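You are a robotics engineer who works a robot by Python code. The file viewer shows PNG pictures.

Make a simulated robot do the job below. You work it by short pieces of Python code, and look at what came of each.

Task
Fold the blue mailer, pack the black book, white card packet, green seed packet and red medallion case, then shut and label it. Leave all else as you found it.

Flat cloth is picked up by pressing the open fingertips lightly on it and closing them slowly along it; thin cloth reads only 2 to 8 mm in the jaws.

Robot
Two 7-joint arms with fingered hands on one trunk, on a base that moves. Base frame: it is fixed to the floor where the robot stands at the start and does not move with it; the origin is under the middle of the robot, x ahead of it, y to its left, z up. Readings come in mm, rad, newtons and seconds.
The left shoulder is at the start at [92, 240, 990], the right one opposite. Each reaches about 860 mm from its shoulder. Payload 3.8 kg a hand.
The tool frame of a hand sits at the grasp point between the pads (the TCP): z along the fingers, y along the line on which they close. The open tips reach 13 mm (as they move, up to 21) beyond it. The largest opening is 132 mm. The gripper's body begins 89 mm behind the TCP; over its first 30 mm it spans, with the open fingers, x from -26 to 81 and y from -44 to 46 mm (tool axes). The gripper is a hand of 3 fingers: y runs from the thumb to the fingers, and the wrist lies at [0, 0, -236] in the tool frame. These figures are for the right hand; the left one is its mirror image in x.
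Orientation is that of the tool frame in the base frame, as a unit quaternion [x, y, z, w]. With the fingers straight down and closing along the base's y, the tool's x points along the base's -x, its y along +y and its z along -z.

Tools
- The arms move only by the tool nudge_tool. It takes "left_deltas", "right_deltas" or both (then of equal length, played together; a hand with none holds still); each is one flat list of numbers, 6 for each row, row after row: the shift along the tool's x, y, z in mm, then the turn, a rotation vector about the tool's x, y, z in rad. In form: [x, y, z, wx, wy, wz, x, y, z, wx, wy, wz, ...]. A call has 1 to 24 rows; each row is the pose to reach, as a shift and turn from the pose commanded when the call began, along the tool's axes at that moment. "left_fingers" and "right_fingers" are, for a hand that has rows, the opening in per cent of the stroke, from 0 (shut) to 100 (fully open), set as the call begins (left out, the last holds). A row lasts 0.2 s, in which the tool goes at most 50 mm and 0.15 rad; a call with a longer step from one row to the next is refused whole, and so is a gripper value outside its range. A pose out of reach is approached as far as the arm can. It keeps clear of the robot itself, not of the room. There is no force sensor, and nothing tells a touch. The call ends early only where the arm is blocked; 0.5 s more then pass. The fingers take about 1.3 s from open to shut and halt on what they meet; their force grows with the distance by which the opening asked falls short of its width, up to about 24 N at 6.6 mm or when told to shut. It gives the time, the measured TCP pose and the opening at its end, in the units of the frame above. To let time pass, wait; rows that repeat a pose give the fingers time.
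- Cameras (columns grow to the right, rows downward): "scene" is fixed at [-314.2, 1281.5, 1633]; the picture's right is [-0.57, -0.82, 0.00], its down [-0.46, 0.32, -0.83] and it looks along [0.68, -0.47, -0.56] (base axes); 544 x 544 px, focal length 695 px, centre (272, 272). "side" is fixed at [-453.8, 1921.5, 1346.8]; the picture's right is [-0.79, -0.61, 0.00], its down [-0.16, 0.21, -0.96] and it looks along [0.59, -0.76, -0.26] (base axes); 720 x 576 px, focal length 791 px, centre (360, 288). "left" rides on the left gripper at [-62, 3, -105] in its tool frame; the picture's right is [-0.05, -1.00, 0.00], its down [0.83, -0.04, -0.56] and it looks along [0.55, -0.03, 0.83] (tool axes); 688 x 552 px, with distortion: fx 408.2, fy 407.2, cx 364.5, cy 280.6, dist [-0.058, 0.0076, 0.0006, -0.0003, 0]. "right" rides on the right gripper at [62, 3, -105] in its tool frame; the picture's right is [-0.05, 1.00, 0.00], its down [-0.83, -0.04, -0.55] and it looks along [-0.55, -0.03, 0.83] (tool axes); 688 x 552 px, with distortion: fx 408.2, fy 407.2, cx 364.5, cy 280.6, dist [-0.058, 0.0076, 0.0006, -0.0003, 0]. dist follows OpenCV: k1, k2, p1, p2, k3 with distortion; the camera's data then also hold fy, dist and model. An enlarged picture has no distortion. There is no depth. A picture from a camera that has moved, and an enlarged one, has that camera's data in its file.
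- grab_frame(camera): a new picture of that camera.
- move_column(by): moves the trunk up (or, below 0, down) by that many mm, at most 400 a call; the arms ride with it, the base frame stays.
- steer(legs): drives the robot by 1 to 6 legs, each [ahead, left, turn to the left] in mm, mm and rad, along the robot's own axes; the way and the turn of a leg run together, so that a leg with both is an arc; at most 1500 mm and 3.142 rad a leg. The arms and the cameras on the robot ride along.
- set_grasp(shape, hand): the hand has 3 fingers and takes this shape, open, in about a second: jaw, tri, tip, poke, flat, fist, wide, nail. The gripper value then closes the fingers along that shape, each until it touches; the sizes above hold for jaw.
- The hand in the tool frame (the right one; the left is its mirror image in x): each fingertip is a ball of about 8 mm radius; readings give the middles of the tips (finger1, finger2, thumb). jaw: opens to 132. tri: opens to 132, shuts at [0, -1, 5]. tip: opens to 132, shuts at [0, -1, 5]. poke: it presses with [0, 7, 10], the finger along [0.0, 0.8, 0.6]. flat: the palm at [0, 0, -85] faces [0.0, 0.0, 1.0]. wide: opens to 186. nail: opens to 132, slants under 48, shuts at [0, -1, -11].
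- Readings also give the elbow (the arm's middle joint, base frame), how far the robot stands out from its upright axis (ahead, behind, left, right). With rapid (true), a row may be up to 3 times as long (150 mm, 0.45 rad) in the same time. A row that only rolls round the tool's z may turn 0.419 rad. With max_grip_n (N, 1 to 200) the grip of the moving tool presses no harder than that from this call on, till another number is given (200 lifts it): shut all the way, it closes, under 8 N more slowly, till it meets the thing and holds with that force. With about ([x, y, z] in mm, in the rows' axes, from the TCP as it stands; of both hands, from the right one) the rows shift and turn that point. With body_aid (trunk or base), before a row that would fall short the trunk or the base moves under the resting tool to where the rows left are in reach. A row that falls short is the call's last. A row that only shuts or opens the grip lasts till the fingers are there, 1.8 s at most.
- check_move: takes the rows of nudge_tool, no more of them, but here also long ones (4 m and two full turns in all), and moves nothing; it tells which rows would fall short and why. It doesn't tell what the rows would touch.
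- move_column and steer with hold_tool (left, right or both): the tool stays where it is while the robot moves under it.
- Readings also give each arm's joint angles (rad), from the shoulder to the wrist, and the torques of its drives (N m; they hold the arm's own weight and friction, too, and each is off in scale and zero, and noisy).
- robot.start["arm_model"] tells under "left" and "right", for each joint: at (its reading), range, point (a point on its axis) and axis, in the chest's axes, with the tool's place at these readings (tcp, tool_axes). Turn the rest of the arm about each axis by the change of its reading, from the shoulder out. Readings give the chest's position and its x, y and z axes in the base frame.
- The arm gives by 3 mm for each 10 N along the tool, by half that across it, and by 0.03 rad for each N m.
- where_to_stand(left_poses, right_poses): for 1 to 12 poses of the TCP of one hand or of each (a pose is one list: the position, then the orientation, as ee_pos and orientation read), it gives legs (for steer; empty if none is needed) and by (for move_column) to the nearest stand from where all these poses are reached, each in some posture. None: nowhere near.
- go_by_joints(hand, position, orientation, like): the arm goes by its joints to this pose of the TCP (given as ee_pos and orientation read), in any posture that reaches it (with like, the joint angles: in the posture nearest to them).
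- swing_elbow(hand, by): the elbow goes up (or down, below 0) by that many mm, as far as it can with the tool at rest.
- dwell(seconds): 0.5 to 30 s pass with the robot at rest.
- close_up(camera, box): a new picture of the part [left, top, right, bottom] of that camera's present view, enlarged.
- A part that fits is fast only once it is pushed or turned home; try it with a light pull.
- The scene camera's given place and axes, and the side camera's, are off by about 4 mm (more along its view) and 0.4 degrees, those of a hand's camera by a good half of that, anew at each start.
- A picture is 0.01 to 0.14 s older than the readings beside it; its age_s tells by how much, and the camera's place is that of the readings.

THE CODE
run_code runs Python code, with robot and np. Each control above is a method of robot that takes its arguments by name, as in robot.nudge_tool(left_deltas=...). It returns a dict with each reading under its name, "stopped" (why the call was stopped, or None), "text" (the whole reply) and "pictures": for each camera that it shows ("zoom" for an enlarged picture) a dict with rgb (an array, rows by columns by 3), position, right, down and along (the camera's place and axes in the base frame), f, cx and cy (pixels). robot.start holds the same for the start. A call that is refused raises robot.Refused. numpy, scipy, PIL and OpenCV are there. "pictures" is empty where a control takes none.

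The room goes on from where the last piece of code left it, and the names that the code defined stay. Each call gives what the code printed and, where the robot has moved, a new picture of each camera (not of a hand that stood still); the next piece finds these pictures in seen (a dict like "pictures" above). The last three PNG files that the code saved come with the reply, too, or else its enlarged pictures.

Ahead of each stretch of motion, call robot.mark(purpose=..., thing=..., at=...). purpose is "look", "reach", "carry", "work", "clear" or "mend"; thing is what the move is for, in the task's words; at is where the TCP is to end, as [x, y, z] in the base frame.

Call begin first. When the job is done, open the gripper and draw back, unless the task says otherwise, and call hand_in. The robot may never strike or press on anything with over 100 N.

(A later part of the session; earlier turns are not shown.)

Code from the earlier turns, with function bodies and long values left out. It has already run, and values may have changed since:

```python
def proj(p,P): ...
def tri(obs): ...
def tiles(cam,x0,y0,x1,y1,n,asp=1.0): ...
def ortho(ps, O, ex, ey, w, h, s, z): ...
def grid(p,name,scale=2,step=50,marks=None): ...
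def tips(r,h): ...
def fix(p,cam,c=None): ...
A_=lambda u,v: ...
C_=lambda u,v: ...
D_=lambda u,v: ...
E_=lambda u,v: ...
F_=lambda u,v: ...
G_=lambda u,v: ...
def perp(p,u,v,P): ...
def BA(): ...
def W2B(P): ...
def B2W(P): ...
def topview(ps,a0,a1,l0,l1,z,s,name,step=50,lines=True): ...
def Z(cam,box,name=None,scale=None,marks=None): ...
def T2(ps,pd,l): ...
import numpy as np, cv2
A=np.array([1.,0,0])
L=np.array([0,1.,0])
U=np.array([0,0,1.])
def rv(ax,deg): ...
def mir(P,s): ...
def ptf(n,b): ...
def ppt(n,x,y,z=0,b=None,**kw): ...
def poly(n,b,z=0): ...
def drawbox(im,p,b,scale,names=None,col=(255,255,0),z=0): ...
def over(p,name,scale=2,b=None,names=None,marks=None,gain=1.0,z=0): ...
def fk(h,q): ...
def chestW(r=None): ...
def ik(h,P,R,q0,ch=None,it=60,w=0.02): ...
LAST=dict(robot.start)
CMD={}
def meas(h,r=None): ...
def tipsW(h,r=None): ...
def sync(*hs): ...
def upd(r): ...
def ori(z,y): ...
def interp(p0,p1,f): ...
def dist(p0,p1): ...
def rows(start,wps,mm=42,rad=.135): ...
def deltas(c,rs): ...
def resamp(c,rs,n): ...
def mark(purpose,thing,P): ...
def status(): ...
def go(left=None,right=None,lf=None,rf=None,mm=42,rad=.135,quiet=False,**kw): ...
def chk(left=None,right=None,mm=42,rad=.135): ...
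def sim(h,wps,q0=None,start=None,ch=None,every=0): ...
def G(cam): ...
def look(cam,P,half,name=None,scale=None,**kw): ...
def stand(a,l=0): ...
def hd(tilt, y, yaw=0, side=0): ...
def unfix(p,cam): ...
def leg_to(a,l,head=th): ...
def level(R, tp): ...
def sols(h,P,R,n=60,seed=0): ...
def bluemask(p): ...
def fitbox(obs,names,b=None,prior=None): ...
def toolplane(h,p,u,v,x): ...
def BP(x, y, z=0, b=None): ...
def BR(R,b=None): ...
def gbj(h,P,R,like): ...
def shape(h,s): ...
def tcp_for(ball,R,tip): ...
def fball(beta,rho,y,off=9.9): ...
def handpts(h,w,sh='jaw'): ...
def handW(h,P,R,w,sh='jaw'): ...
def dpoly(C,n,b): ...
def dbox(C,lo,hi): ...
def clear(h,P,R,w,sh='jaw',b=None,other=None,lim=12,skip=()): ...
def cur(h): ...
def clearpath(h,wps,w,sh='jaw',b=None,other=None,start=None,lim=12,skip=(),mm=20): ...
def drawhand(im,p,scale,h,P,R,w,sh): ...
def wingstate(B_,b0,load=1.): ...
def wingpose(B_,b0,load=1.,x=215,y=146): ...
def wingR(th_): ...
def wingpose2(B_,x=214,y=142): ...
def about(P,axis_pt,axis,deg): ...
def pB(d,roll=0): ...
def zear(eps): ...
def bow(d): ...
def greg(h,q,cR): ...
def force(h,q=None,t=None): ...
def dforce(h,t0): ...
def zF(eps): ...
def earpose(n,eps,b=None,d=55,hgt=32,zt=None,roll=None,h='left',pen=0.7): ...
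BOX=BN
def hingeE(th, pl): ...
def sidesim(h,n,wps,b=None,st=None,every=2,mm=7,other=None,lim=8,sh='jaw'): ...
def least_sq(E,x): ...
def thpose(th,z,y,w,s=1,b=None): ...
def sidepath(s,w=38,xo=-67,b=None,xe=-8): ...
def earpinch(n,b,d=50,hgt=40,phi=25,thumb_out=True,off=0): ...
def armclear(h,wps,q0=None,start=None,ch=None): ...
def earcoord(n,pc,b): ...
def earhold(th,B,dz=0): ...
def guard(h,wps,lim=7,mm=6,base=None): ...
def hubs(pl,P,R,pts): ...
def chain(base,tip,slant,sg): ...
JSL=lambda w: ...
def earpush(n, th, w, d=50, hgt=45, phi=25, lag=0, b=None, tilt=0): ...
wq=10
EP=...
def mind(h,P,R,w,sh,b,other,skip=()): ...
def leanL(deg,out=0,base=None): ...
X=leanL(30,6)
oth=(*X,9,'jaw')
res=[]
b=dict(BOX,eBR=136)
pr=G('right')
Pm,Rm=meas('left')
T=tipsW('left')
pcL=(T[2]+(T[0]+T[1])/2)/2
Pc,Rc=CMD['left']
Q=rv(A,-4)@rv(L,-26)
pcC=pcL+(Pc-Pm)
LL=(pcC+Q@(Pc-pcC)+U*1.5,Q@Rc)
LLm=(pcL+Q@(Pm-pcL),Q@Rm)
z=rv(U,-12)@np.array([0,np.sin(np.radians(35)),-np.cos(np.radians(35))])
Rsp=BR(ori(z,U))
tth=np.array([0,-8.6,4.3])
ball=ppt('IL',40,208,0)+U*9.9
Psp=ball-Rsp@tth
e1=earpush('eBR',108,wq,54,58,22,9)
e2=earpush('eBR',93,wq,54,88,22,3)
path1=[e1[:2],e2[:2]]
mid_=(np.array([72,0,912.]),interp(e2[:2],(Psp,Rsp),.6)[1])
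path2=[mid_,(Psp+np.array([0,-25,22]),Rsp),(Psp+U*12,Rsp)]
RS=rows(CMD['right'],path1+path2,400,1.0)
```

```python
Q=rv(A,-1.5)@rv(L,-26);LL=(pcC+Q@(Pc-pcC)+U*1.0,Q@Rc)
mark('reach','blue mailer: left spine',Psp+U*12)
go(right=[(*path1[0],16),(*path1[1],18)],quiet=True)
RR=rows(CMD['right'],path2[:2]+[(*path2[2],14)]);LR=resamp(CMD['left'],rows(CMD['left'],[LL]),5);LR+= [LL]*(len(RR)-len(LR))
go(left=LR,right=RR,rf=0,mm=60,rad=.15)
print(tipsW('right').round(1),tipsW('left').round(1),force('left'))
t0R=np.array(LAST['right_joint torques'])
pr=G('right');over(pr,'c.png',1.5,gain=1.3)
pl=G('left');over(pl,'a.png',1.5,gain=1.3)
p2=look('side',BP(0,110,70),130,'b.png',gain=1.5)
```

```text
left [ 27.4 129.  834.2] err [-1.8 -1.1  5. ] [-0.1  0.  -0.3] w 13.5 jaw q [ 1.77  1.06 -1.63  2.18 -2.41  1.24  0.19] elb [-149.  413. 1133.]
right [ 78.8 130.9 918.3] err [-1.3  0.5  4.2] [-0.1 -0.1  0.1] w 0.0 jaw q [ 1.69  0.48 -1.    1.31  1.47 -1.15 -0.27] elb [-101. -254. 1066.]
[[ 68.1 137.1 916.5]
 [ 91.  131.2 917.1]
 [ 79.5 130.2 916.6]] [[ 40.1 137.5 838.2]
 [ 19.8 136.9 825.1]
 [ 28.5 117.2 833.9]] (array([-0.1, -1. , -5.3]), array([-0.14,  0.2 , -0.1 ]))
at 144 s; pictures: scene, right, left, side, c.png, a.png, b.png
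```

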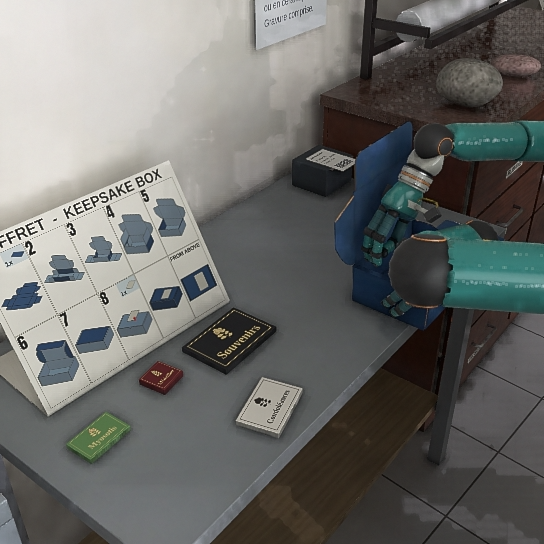

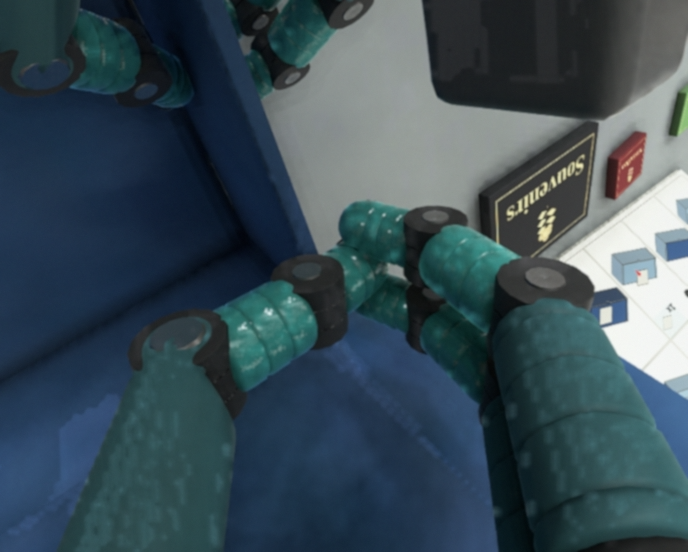

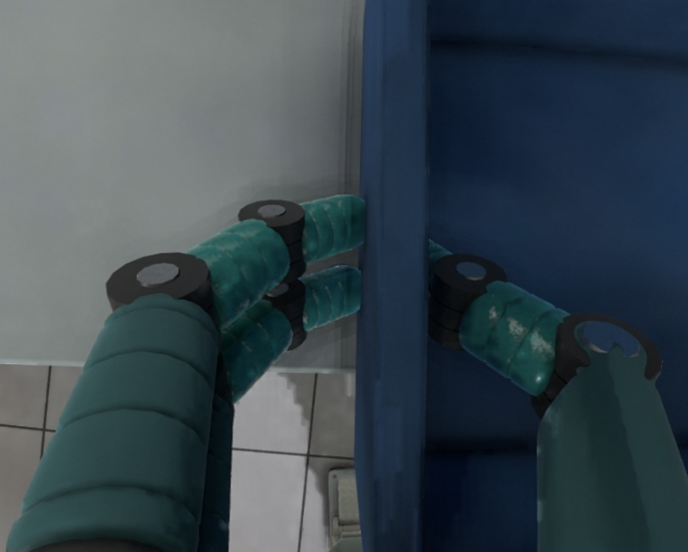

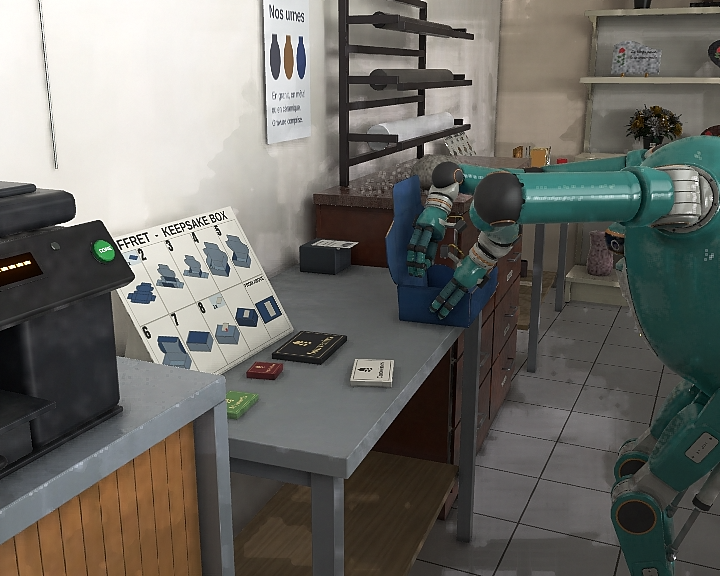

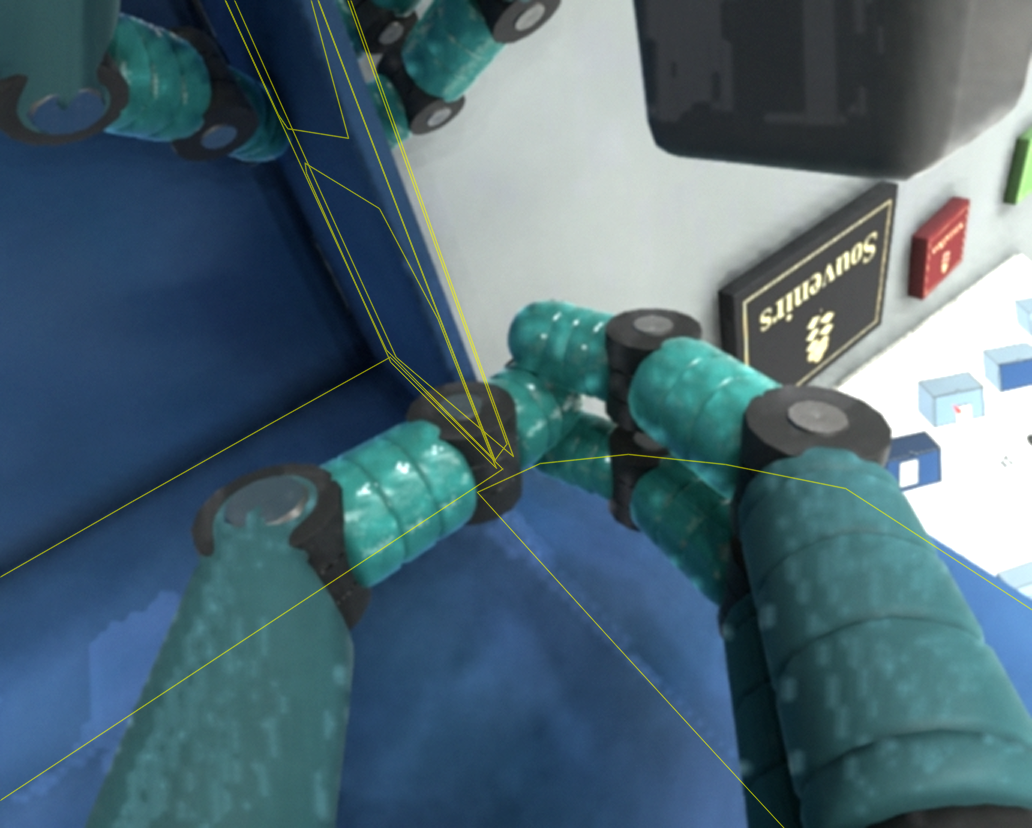

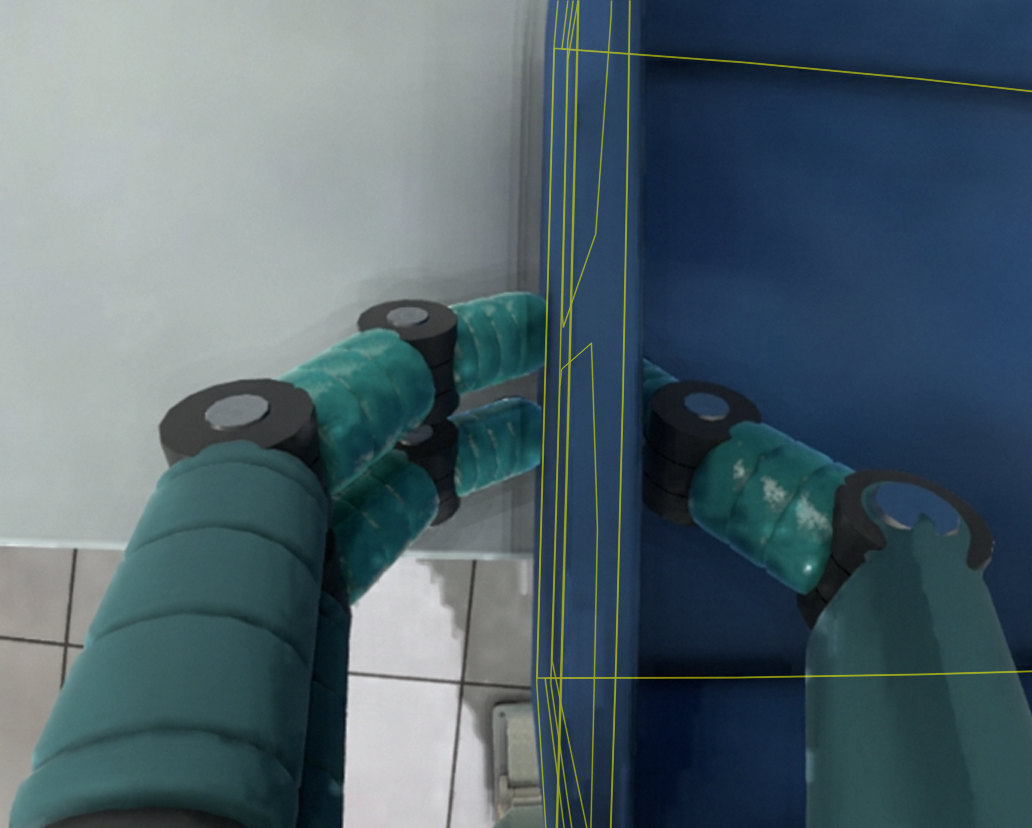

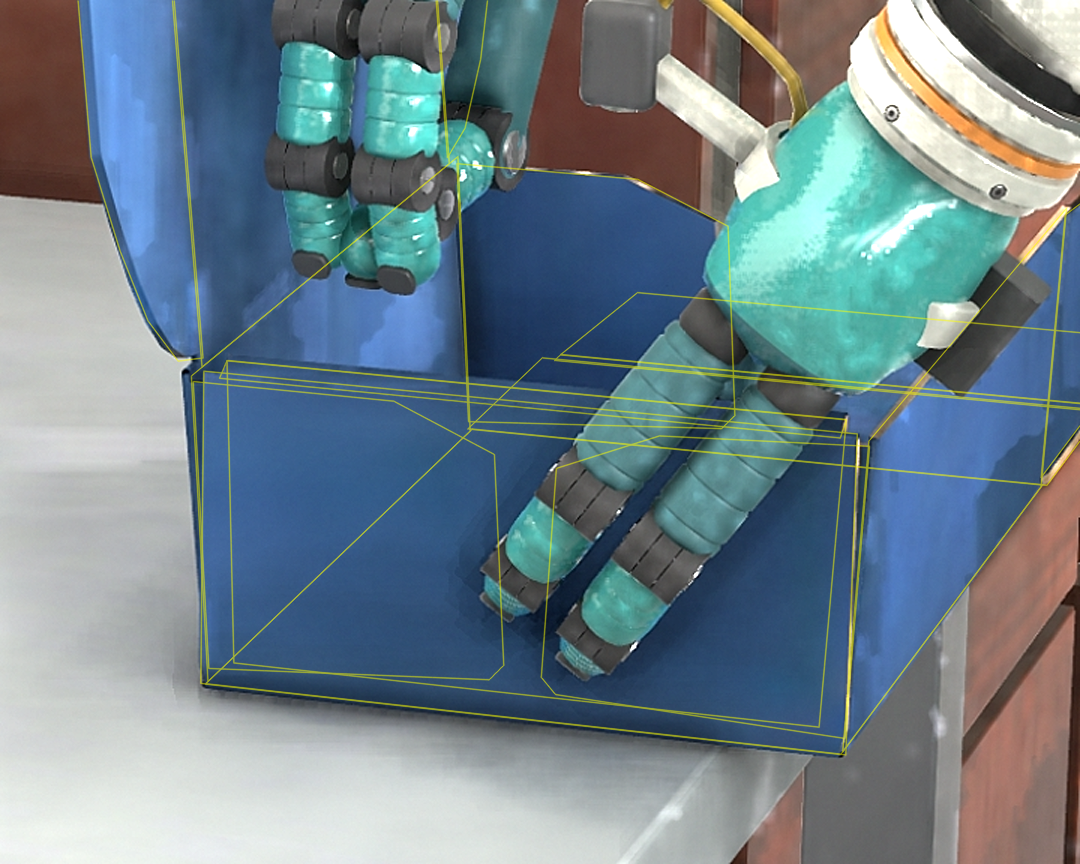

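```python
sync('right');Pc,Rc=CMD['right'];Pc=Pc+np.array([0,-4.5,0])
mark('work','blue mailer: press the left tabs into their slots',Pc-U*33)
go(left=[CMD['left']],right=[(Pc-U*21,Rc,11)],max_grip_n=10,quiet=True)
t0R=np.array(LAST['right_joint torques']);print(tipsW('right').round(1))
for dz in (29,35):
    go(right=[(Pc-U*dz,Rc,4)],quiet=True);print(dz,(meas('right')[0]-CMD['right'][0]).round(1),tipsW('right').round(1).tolist(),dforce('right',t0R)[0])
status()
pr=look('right',BP(42,116,5),40,'c.png',b=False,gain=2.5)
p2=look('side',BP(0,110,70),110,'b.png',b=False,gain=1.5)
```

```text
[[ 70.1 132.5 893.8]
 [ 93.  127.7 894.9]
 [ 81.  124.6 894.1]]
29 [ 2.4 -0.2  3.9] [[71.5, 133.7, 891.5], [94.3, 129.7, 892.0], [81.7, 126.8, 892.4]] [  0.6   3.8 -11.8]
35 [ 1.6 -0.   7.4] [[70.4, 134.6, 889.0], [93.2, 131.2, 889.4], [81.5, 128.5, 891.5]] [  3.3   5.7 -17.5]
left [ 27.9 129.9 832.8] err [-1.2 -0.2  3.6] [-0.1 -0.1 -0.2] w 11.7 jaw q [ 1.76  1.06 -1.63  2.17 -2.42  1.23  0.19] elb [-150.  412. 1136.]
right [ 80.4 126.4 890.7] err [ 1.6 -0.   7.4] [ 0.6 -0.3  0.1] w 0.0 jaw q [ 1.64  0.48 -1.01  1.31  1.44 -1.11 -0.3 ] elb [-107. -259. 1051.]
at 148 s; pictures: scene, right, side, c.png, b.png
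```

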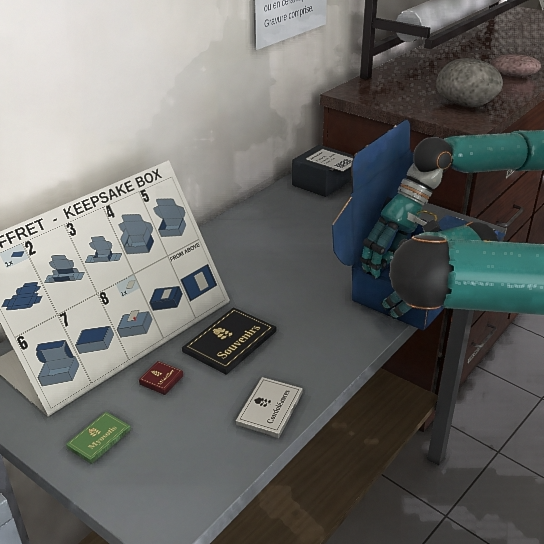

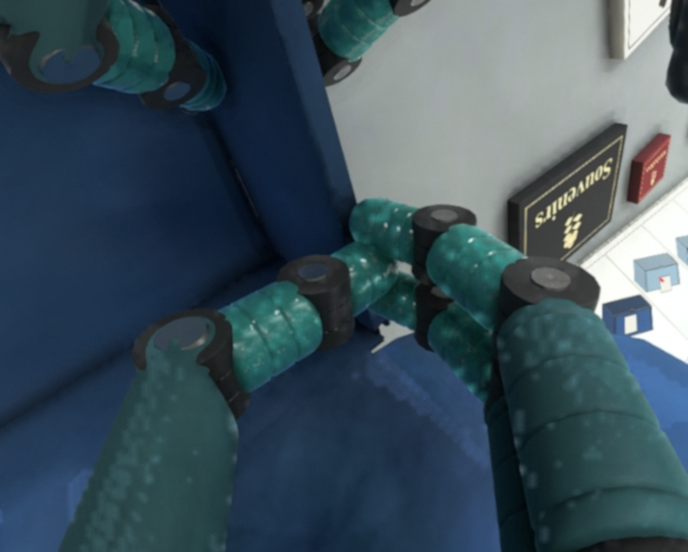

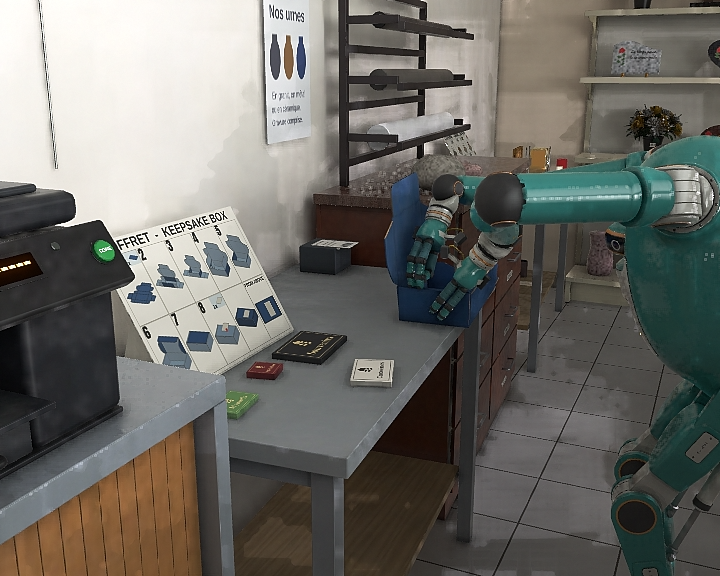

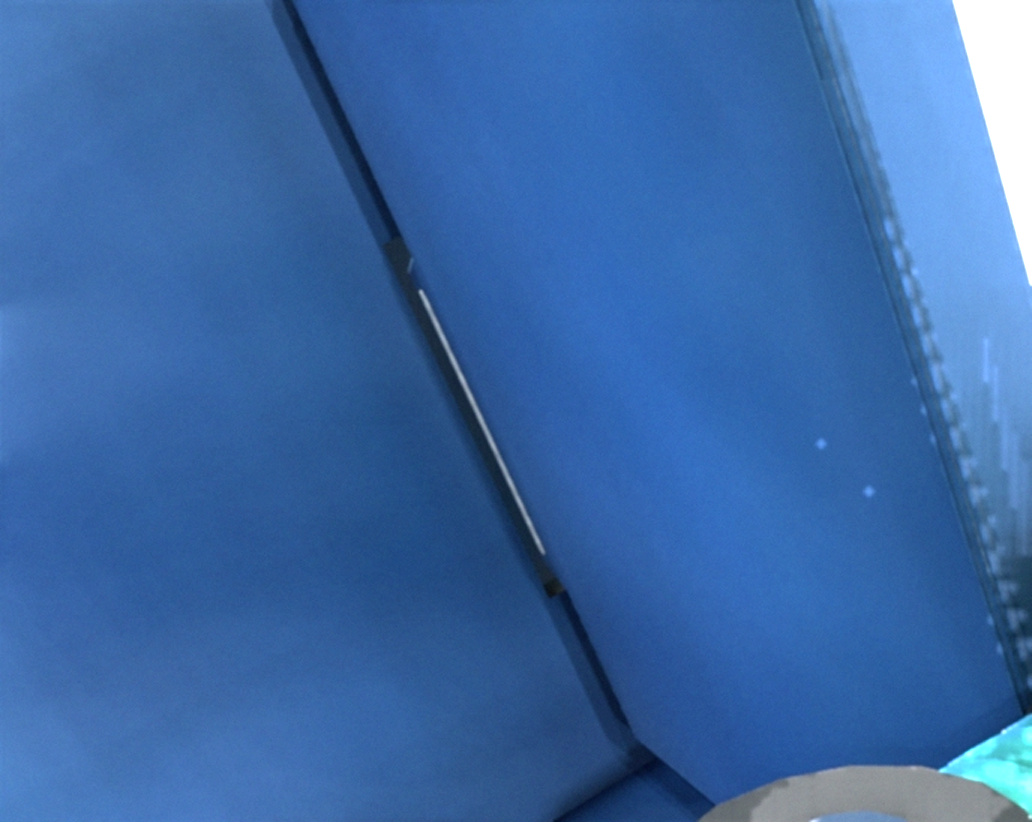

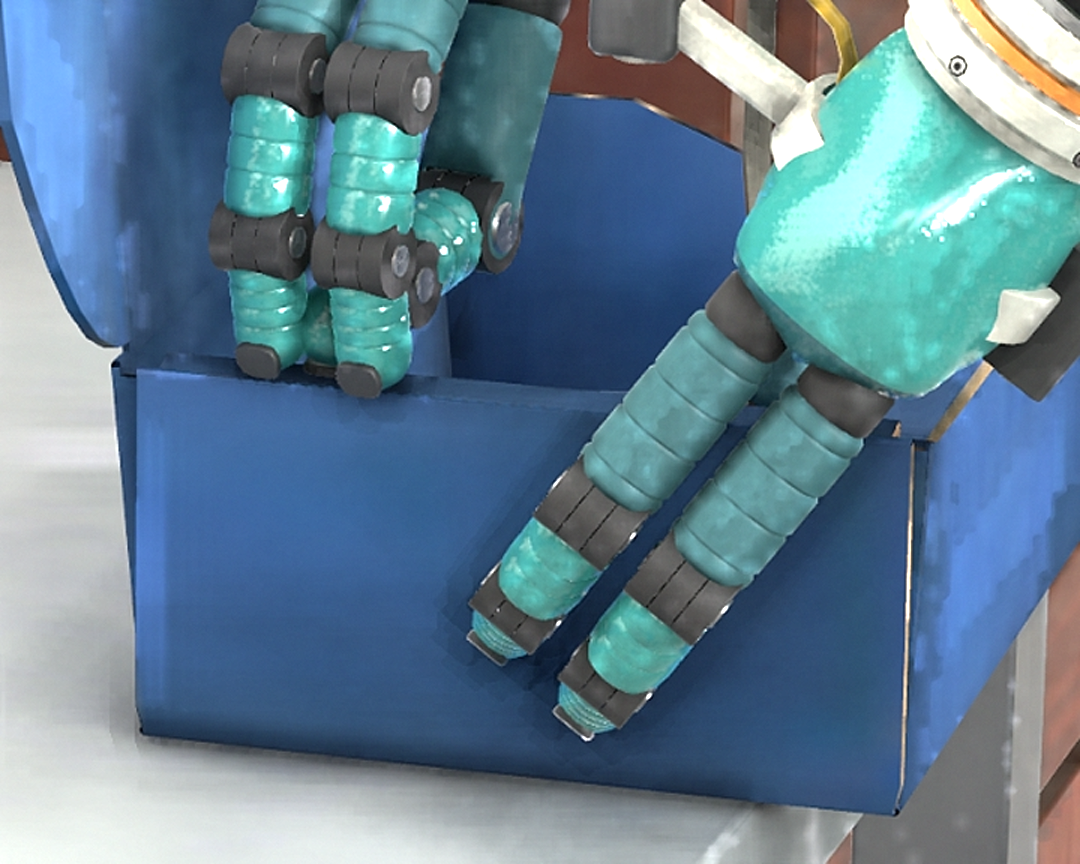

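```python
p3=look('side',BP(-76,120,78),22,'a.png',b=False,gain=1.6)
p4=look('side',BP(76,120,78),22,'b.png',b=False,gain=1.6)
pl=G('left');over(pl,'c.png',1.5,b=False,gain=1.6)
for P_ in (65,75,80,85,90):
    b=dict(BOX,PL=P_);print(P_,[(proj(p3,W2B(ppt(n,*X,b=b)))[0]*1.5).round(0) for n,X in (('SL',(-80.4,202.8,-1.4)),('PL',(-76.4,208.6,-1.4)))])
```

```text
65 [array([575., 420.]), array([550., 363.])]
75 [array([575., 420.]), array([552., 373.])]
80 [array([575., 420.]), array([552., 378.])]
85 [array([575., 420.]), array([552., 384.])]
90 [array([575., 420.]), array([552., 390.])]
at 148 s; pictures: a.png, b.png, c.png
```

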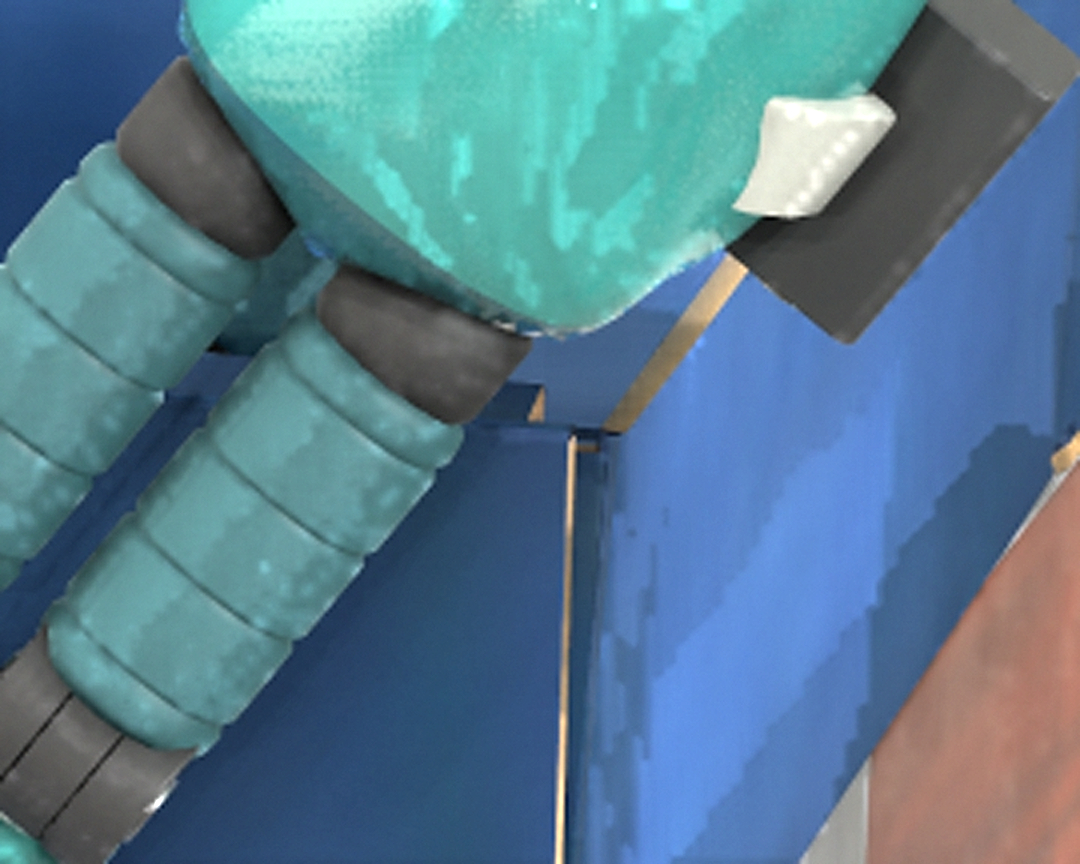

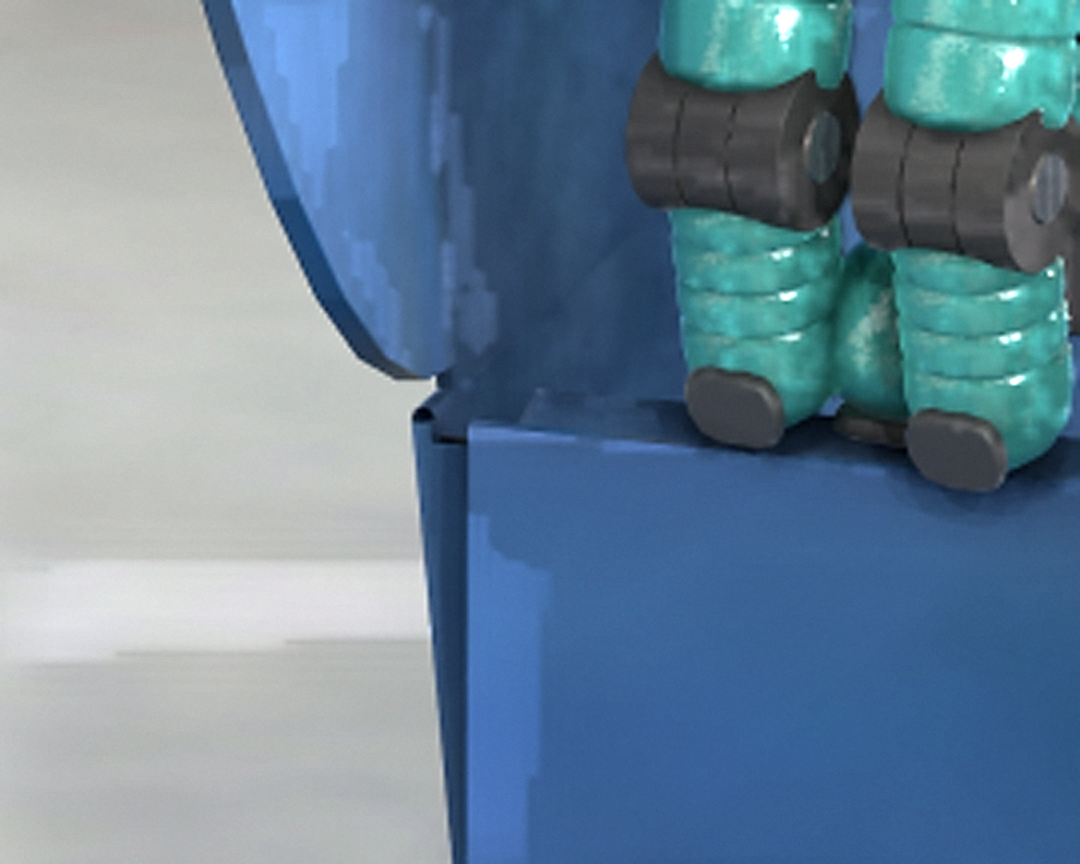

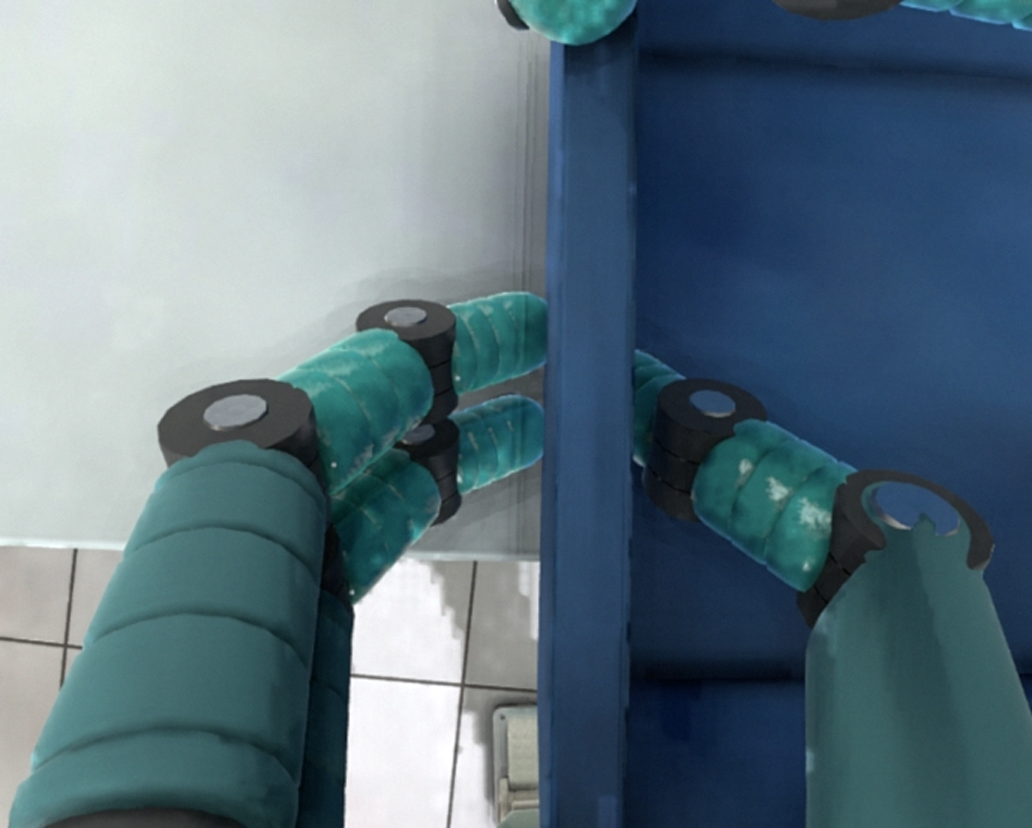

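```python
Pc,Rc=CMD['right']
go(right=[(Pc+np.array([0,-2,7]),Rc,8),(Pc+np.array([0,-7.5,7]),Rc,8),(Pc+np.array([0,-7.5,-3]),Rc,4)])
print(tipsW('right').round(1).tolist(),dforce('right',t0R)[0])
p3=look('side',BP(-76,120,78),22,'a.png',b=False,gain=1.6)
p4=look('side',BP(76,120,78),22,'b.png',b=False,gain=1.6)
pr=look('right',BP(42,116,5),40,'c.png',b=False,gain=2.5)
```

```text
left [ 27.2 129.8 832.2] err [-2.  -0.3  3. ] [-0.2 -0.1 -0.2] w 11.5 jaw q [ 1.76  1.06 -1.63  2.17 -2.42  1.23  0.19] elb [-150.  413. 1133.]
right [ 80.4 120.  890.2] err [1.6 1.1 9.9] [ 0.9 -0.6  0. ] w 0.0 jaw q [ 1.62  0.5  -1.    1.33  1.44 -1.11 -0.3 ] elb [-107. -269. 1051.]
[[70.1, 129.3, 889.1], [93.0, 125.0, 889.6], [81.6, 122.2, 891.0]] [ -1.8  -0.5 -18.4]
at 149 s; pictures: scene, right, side, a.png, b.png, c.png
```

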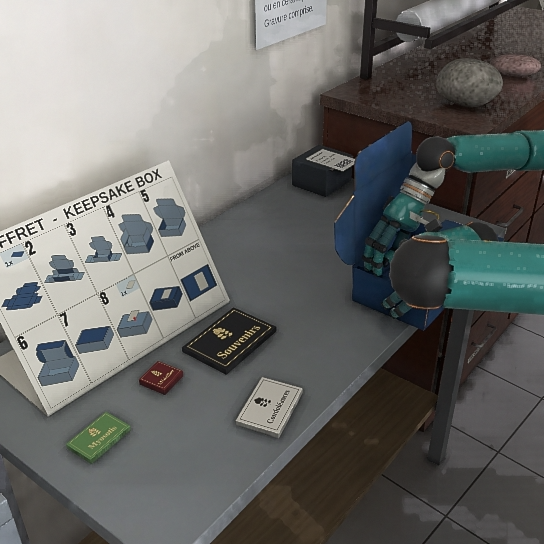

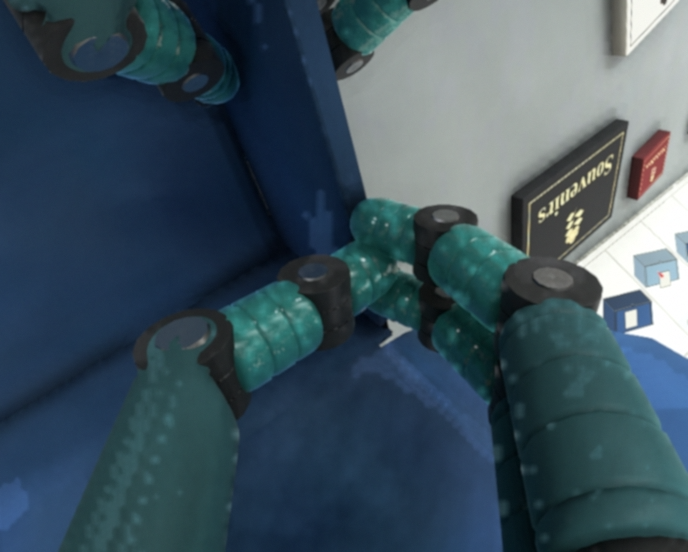

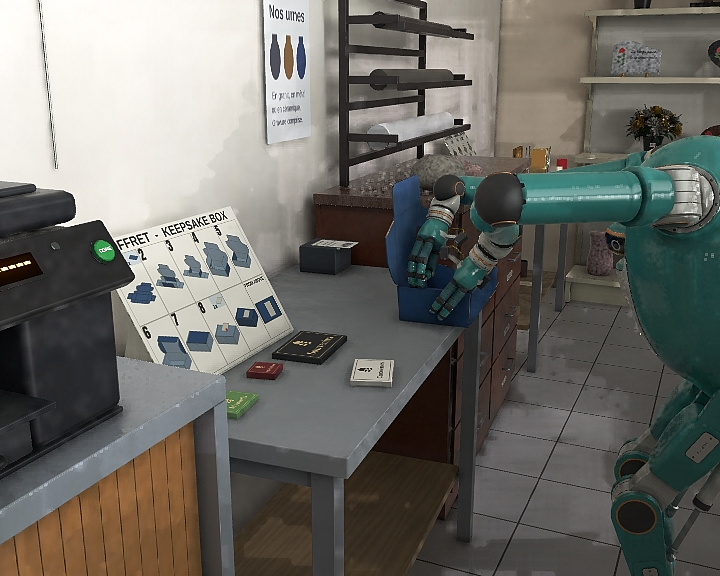

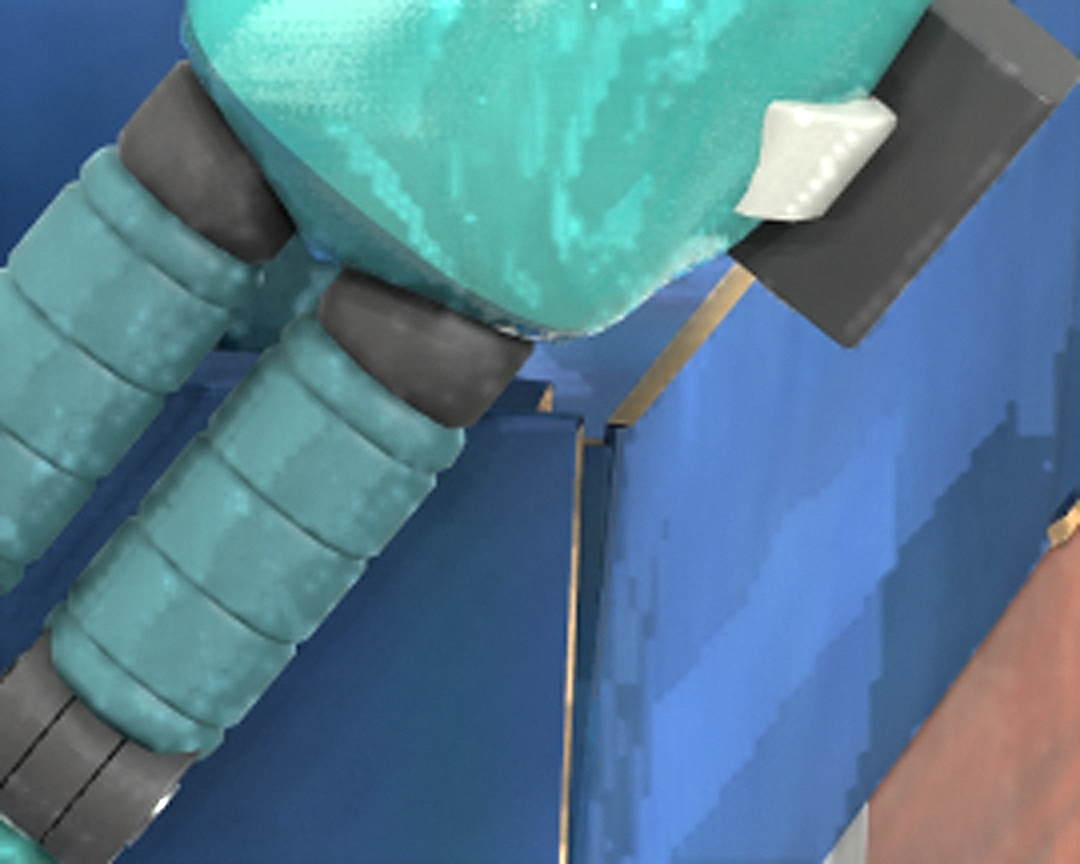

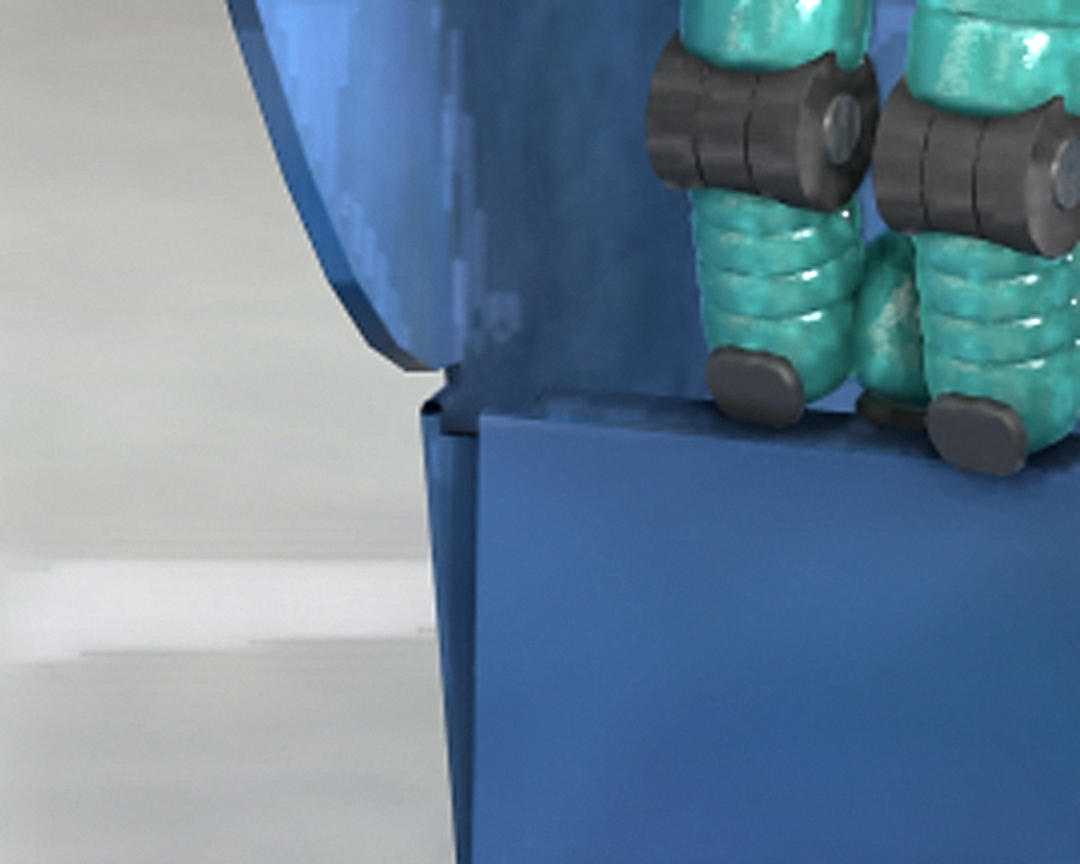

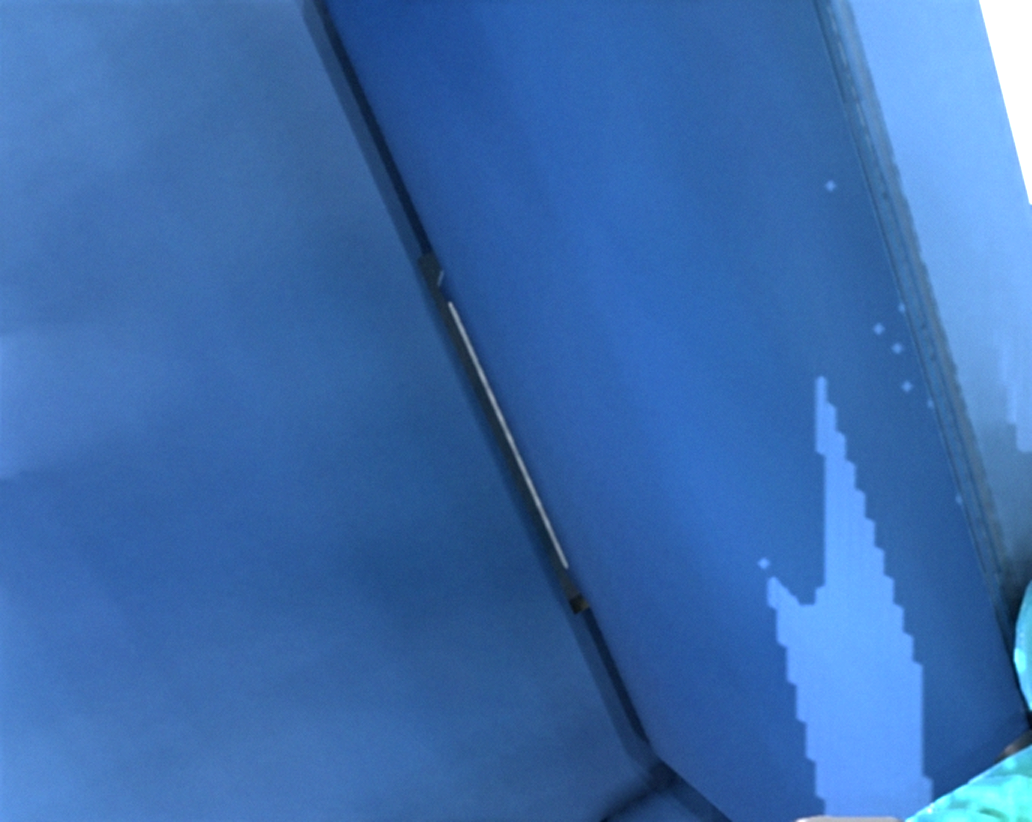

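```python
BOX.update(PL=87,IL=93,SL=90,B=85)
bn=dict(BOX,a=BOX['a']-5.5)
wq=15
FP=[earpush('eFR',th,wq,d,42,phi,lag,b=bn) for th,d,phi,lag in ((-6,50,6,-8),(20,50,4,0),(45,51,2,3),(70,52,0,5),(92,53,0,7),(112,54,0,11),(126,55,0,15),(136,55,0,18))]
oth=cur('left');oth=(oth[0]-A*5,oth[1],9,'jaw')
for P,R,b in FP: print(b['eFR'],P.round(0),clear('right',P,R,wq,b=b,other=oth,lim=25))
Pc,Rc=CMD['right'];g=FP[0][:2];pre=(g[0]+U*52,g[1])
tr=[(Pc+np.array([0,-8,35]),Rc),(np.array([45,0,925.]),interp((Pc,Rc),g,.35)[1]),(np.array([-20,-120,915.]),interp((Pc,Rc),g,.85)[1]),pre]
q=armclear('right',tr+FP)
clearpath('right',tr+[g],wq,b=bn,other=cur('left'),lim=15)
```

```text
-6 [ -43. -160.  848.] ['eFR:thT -1']
20 [ -21. -156.  849.] ['eFR:thT -1']
45 [  -3. -143.  850.] ['eFR:thT -1', 'eBR:f2m 16']
70 [   8. -123.  851.] ['eFR:thT -1', 'eBR:f2m 6']
92 [  10. -103.  851.] ['eFR:thT -1', 'eBR:f2T 22']
112 [  5. -84. 851.] ['F:f1m 22', 'eFR:thT -1', 'eBR:thm 24']
126 [ -1. -71. 851.] ['F:f1m 11', 'eFR:thT -1']
136 [ -8. -64. 851.] ['F:f1m 1', 'eFR:thT -1']
arm-cabinet (np.float64(100.0), array([ 70.,  83., 918.]), array([-106., -297., 1068.])) worst 0.0 margins [1.14 0.93 1.15 0.5  1.23 0.5  1.84] q [ 1.83  0.81 -1.41  1.72  1.57 -1.42 -0.76]
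   [ 79. 115. 898.] ['SL:f1T 12', 'PL:f2T 12', 'IL:thT 11']
   [ -43. -160.  883.] ['eFR:thT 4']
   [ -43. -160.  865.] ['eFR:thT 4']
   [ -43. -160.  848.] ['eFR:thT 5']
at 149 s; pictures: none, as the robot has not moved
```

```python
for sg in (1,-1):
    FP=[earpush('eFR',th,wq,d,44,phi,lag,b=bn,tilt=sg*t) for th,d,phi,lag,t in ((-6,48,6,-8,0),(20,47,4,0,2),(45,45,0,2,5),(70,45,-3,3,6),(92,49,-2,6,7),(112,53,2,9,9),(126,55,4,12,11),(135,55,5,14,12))]
    for P,R,b in FP: print(sg,b['eFR'],P.round(0),clear('right',P,R,wq,b=b,other=oth,lim=25))
```

```text
1 -6 [ -43. -158.  850.] ['eFR:thT -1']
1 20 [ -22. -153.  850.] ['eFR:thT -1']
1 45 [  -7. -139.  850.] ['eFR:thT -1', 'eBR:f2m 13']
1 70 [   1. -120.  851.] ['eFR:thT -1', 'eBR:f2m 16']
1 92 [   5. -102.  851.] ['eFR:thT -1', 'eBR:f2T 25']
1 112 [  4. -84. 850.] ['F:f1p 18', 'eFR:thT -1']
1 126 [ -2. -71. 850.] ['F:f1p 4', 'eFR:thT -0']
1 135 [ -8. -65. 849.] ['F:f1p -5', 'eFR:thT -0']
-1 -6 [ -43. -158.  850.] ['eFR:thT -1']
-1 20 [ -22. -154.  852.] ['eFR:thT -1']
-1 45 [  -8. -139.  853.] ['eFR:thT -1', 'eBR:f2m 22']
-1 70 [   0. -121.  854.] ['eFR:thT -1', 'eBR:f2m 17']
-1 92 [   5. -103.  855.] ['eFR:thT -1']
-1 112 [  4. -85. 855.] ['F:f1m 22', 'eFR:thT -1', 'eBR:thm 23']
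-1 126 [ -1. -73. 856.] ['F:f1m 14', 'eFR:thT -1', 'eBR:thm 21']
-1 135 [ -7. -66. 856.] ['F:f1m 7', 'eFR:thT -1', 'eBR:thp 21']
at 149 s; pictures: none, as the robot has not moved
```

```python
g=FP[0][:2];pre=(g[0]+U*50,g[1]);Pc,Rc=CMD['right']
tr=[(Pc+np.array([0,-6,35]),Rc,20),(np.array([45,0,925.]),interp((Pc,Rc),g,.35)[1]),(np.array([-20,-120,915.]),interp((Pc,Rc),g,.85)[1]),pre]
mark('reach','blue mailer: right front ear',pre[0])
RR=rows(CMD['right'],tr);Pl,Rl=CMD['left']
LR=[(Pl,Rl)]*3+[(Pl+np.array([-7,0,-4])*f,rv(U,-.7*f)@Rl) for f in (.25,.5,.75,1)];LR+=[LR[-1]]*(len(RR)-len(LR))
go(left=LR,right=RR,rf=12,max_grip_n=200,mm=60,rad=.15)
print(force('left'),tipsW('left').round(1))
ps=look('scene',BP(0,0,40),240,'a.png',b=bn,gain=1.3)
p3=look('side',BP(0,60,50),150,'b.png',b=bn,gain=1.5)
pr=G('right');over(pr,'c.png',1.5,b=bn,gain=1.3)
```

```text
left [ 22.3 129.5 831.2] err [ 0.1 -0.6  6. ] [-0.1 -0.5 -0.1] w 11.0 jaw q [ 1.75  1.06 -1.63  2.2  -2.44  1.25  0.2 ] elb [-151.  412. 1131.]
right [ -40.4 -159.8  898.2] err [ 2.3 -1.6 -1.8] [-0.1  0.2  0. ] w 15.2 jaw q [ 1.53  1.13 -0.99  1.99  1.59 -1.58  1.15] elb [-175. -449. 1106.]
(array([-3.4, -0.8, -7.7]), array([0.19, 0.47, 0.06])) [[ 34.3 136.4 835.1]
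 [ 14.2 136.6 821.3]
 [ 24.3 116.6 829.1]]
at 152 s; pictures: scene, right, left, side, a.png, b.png, c.png
```

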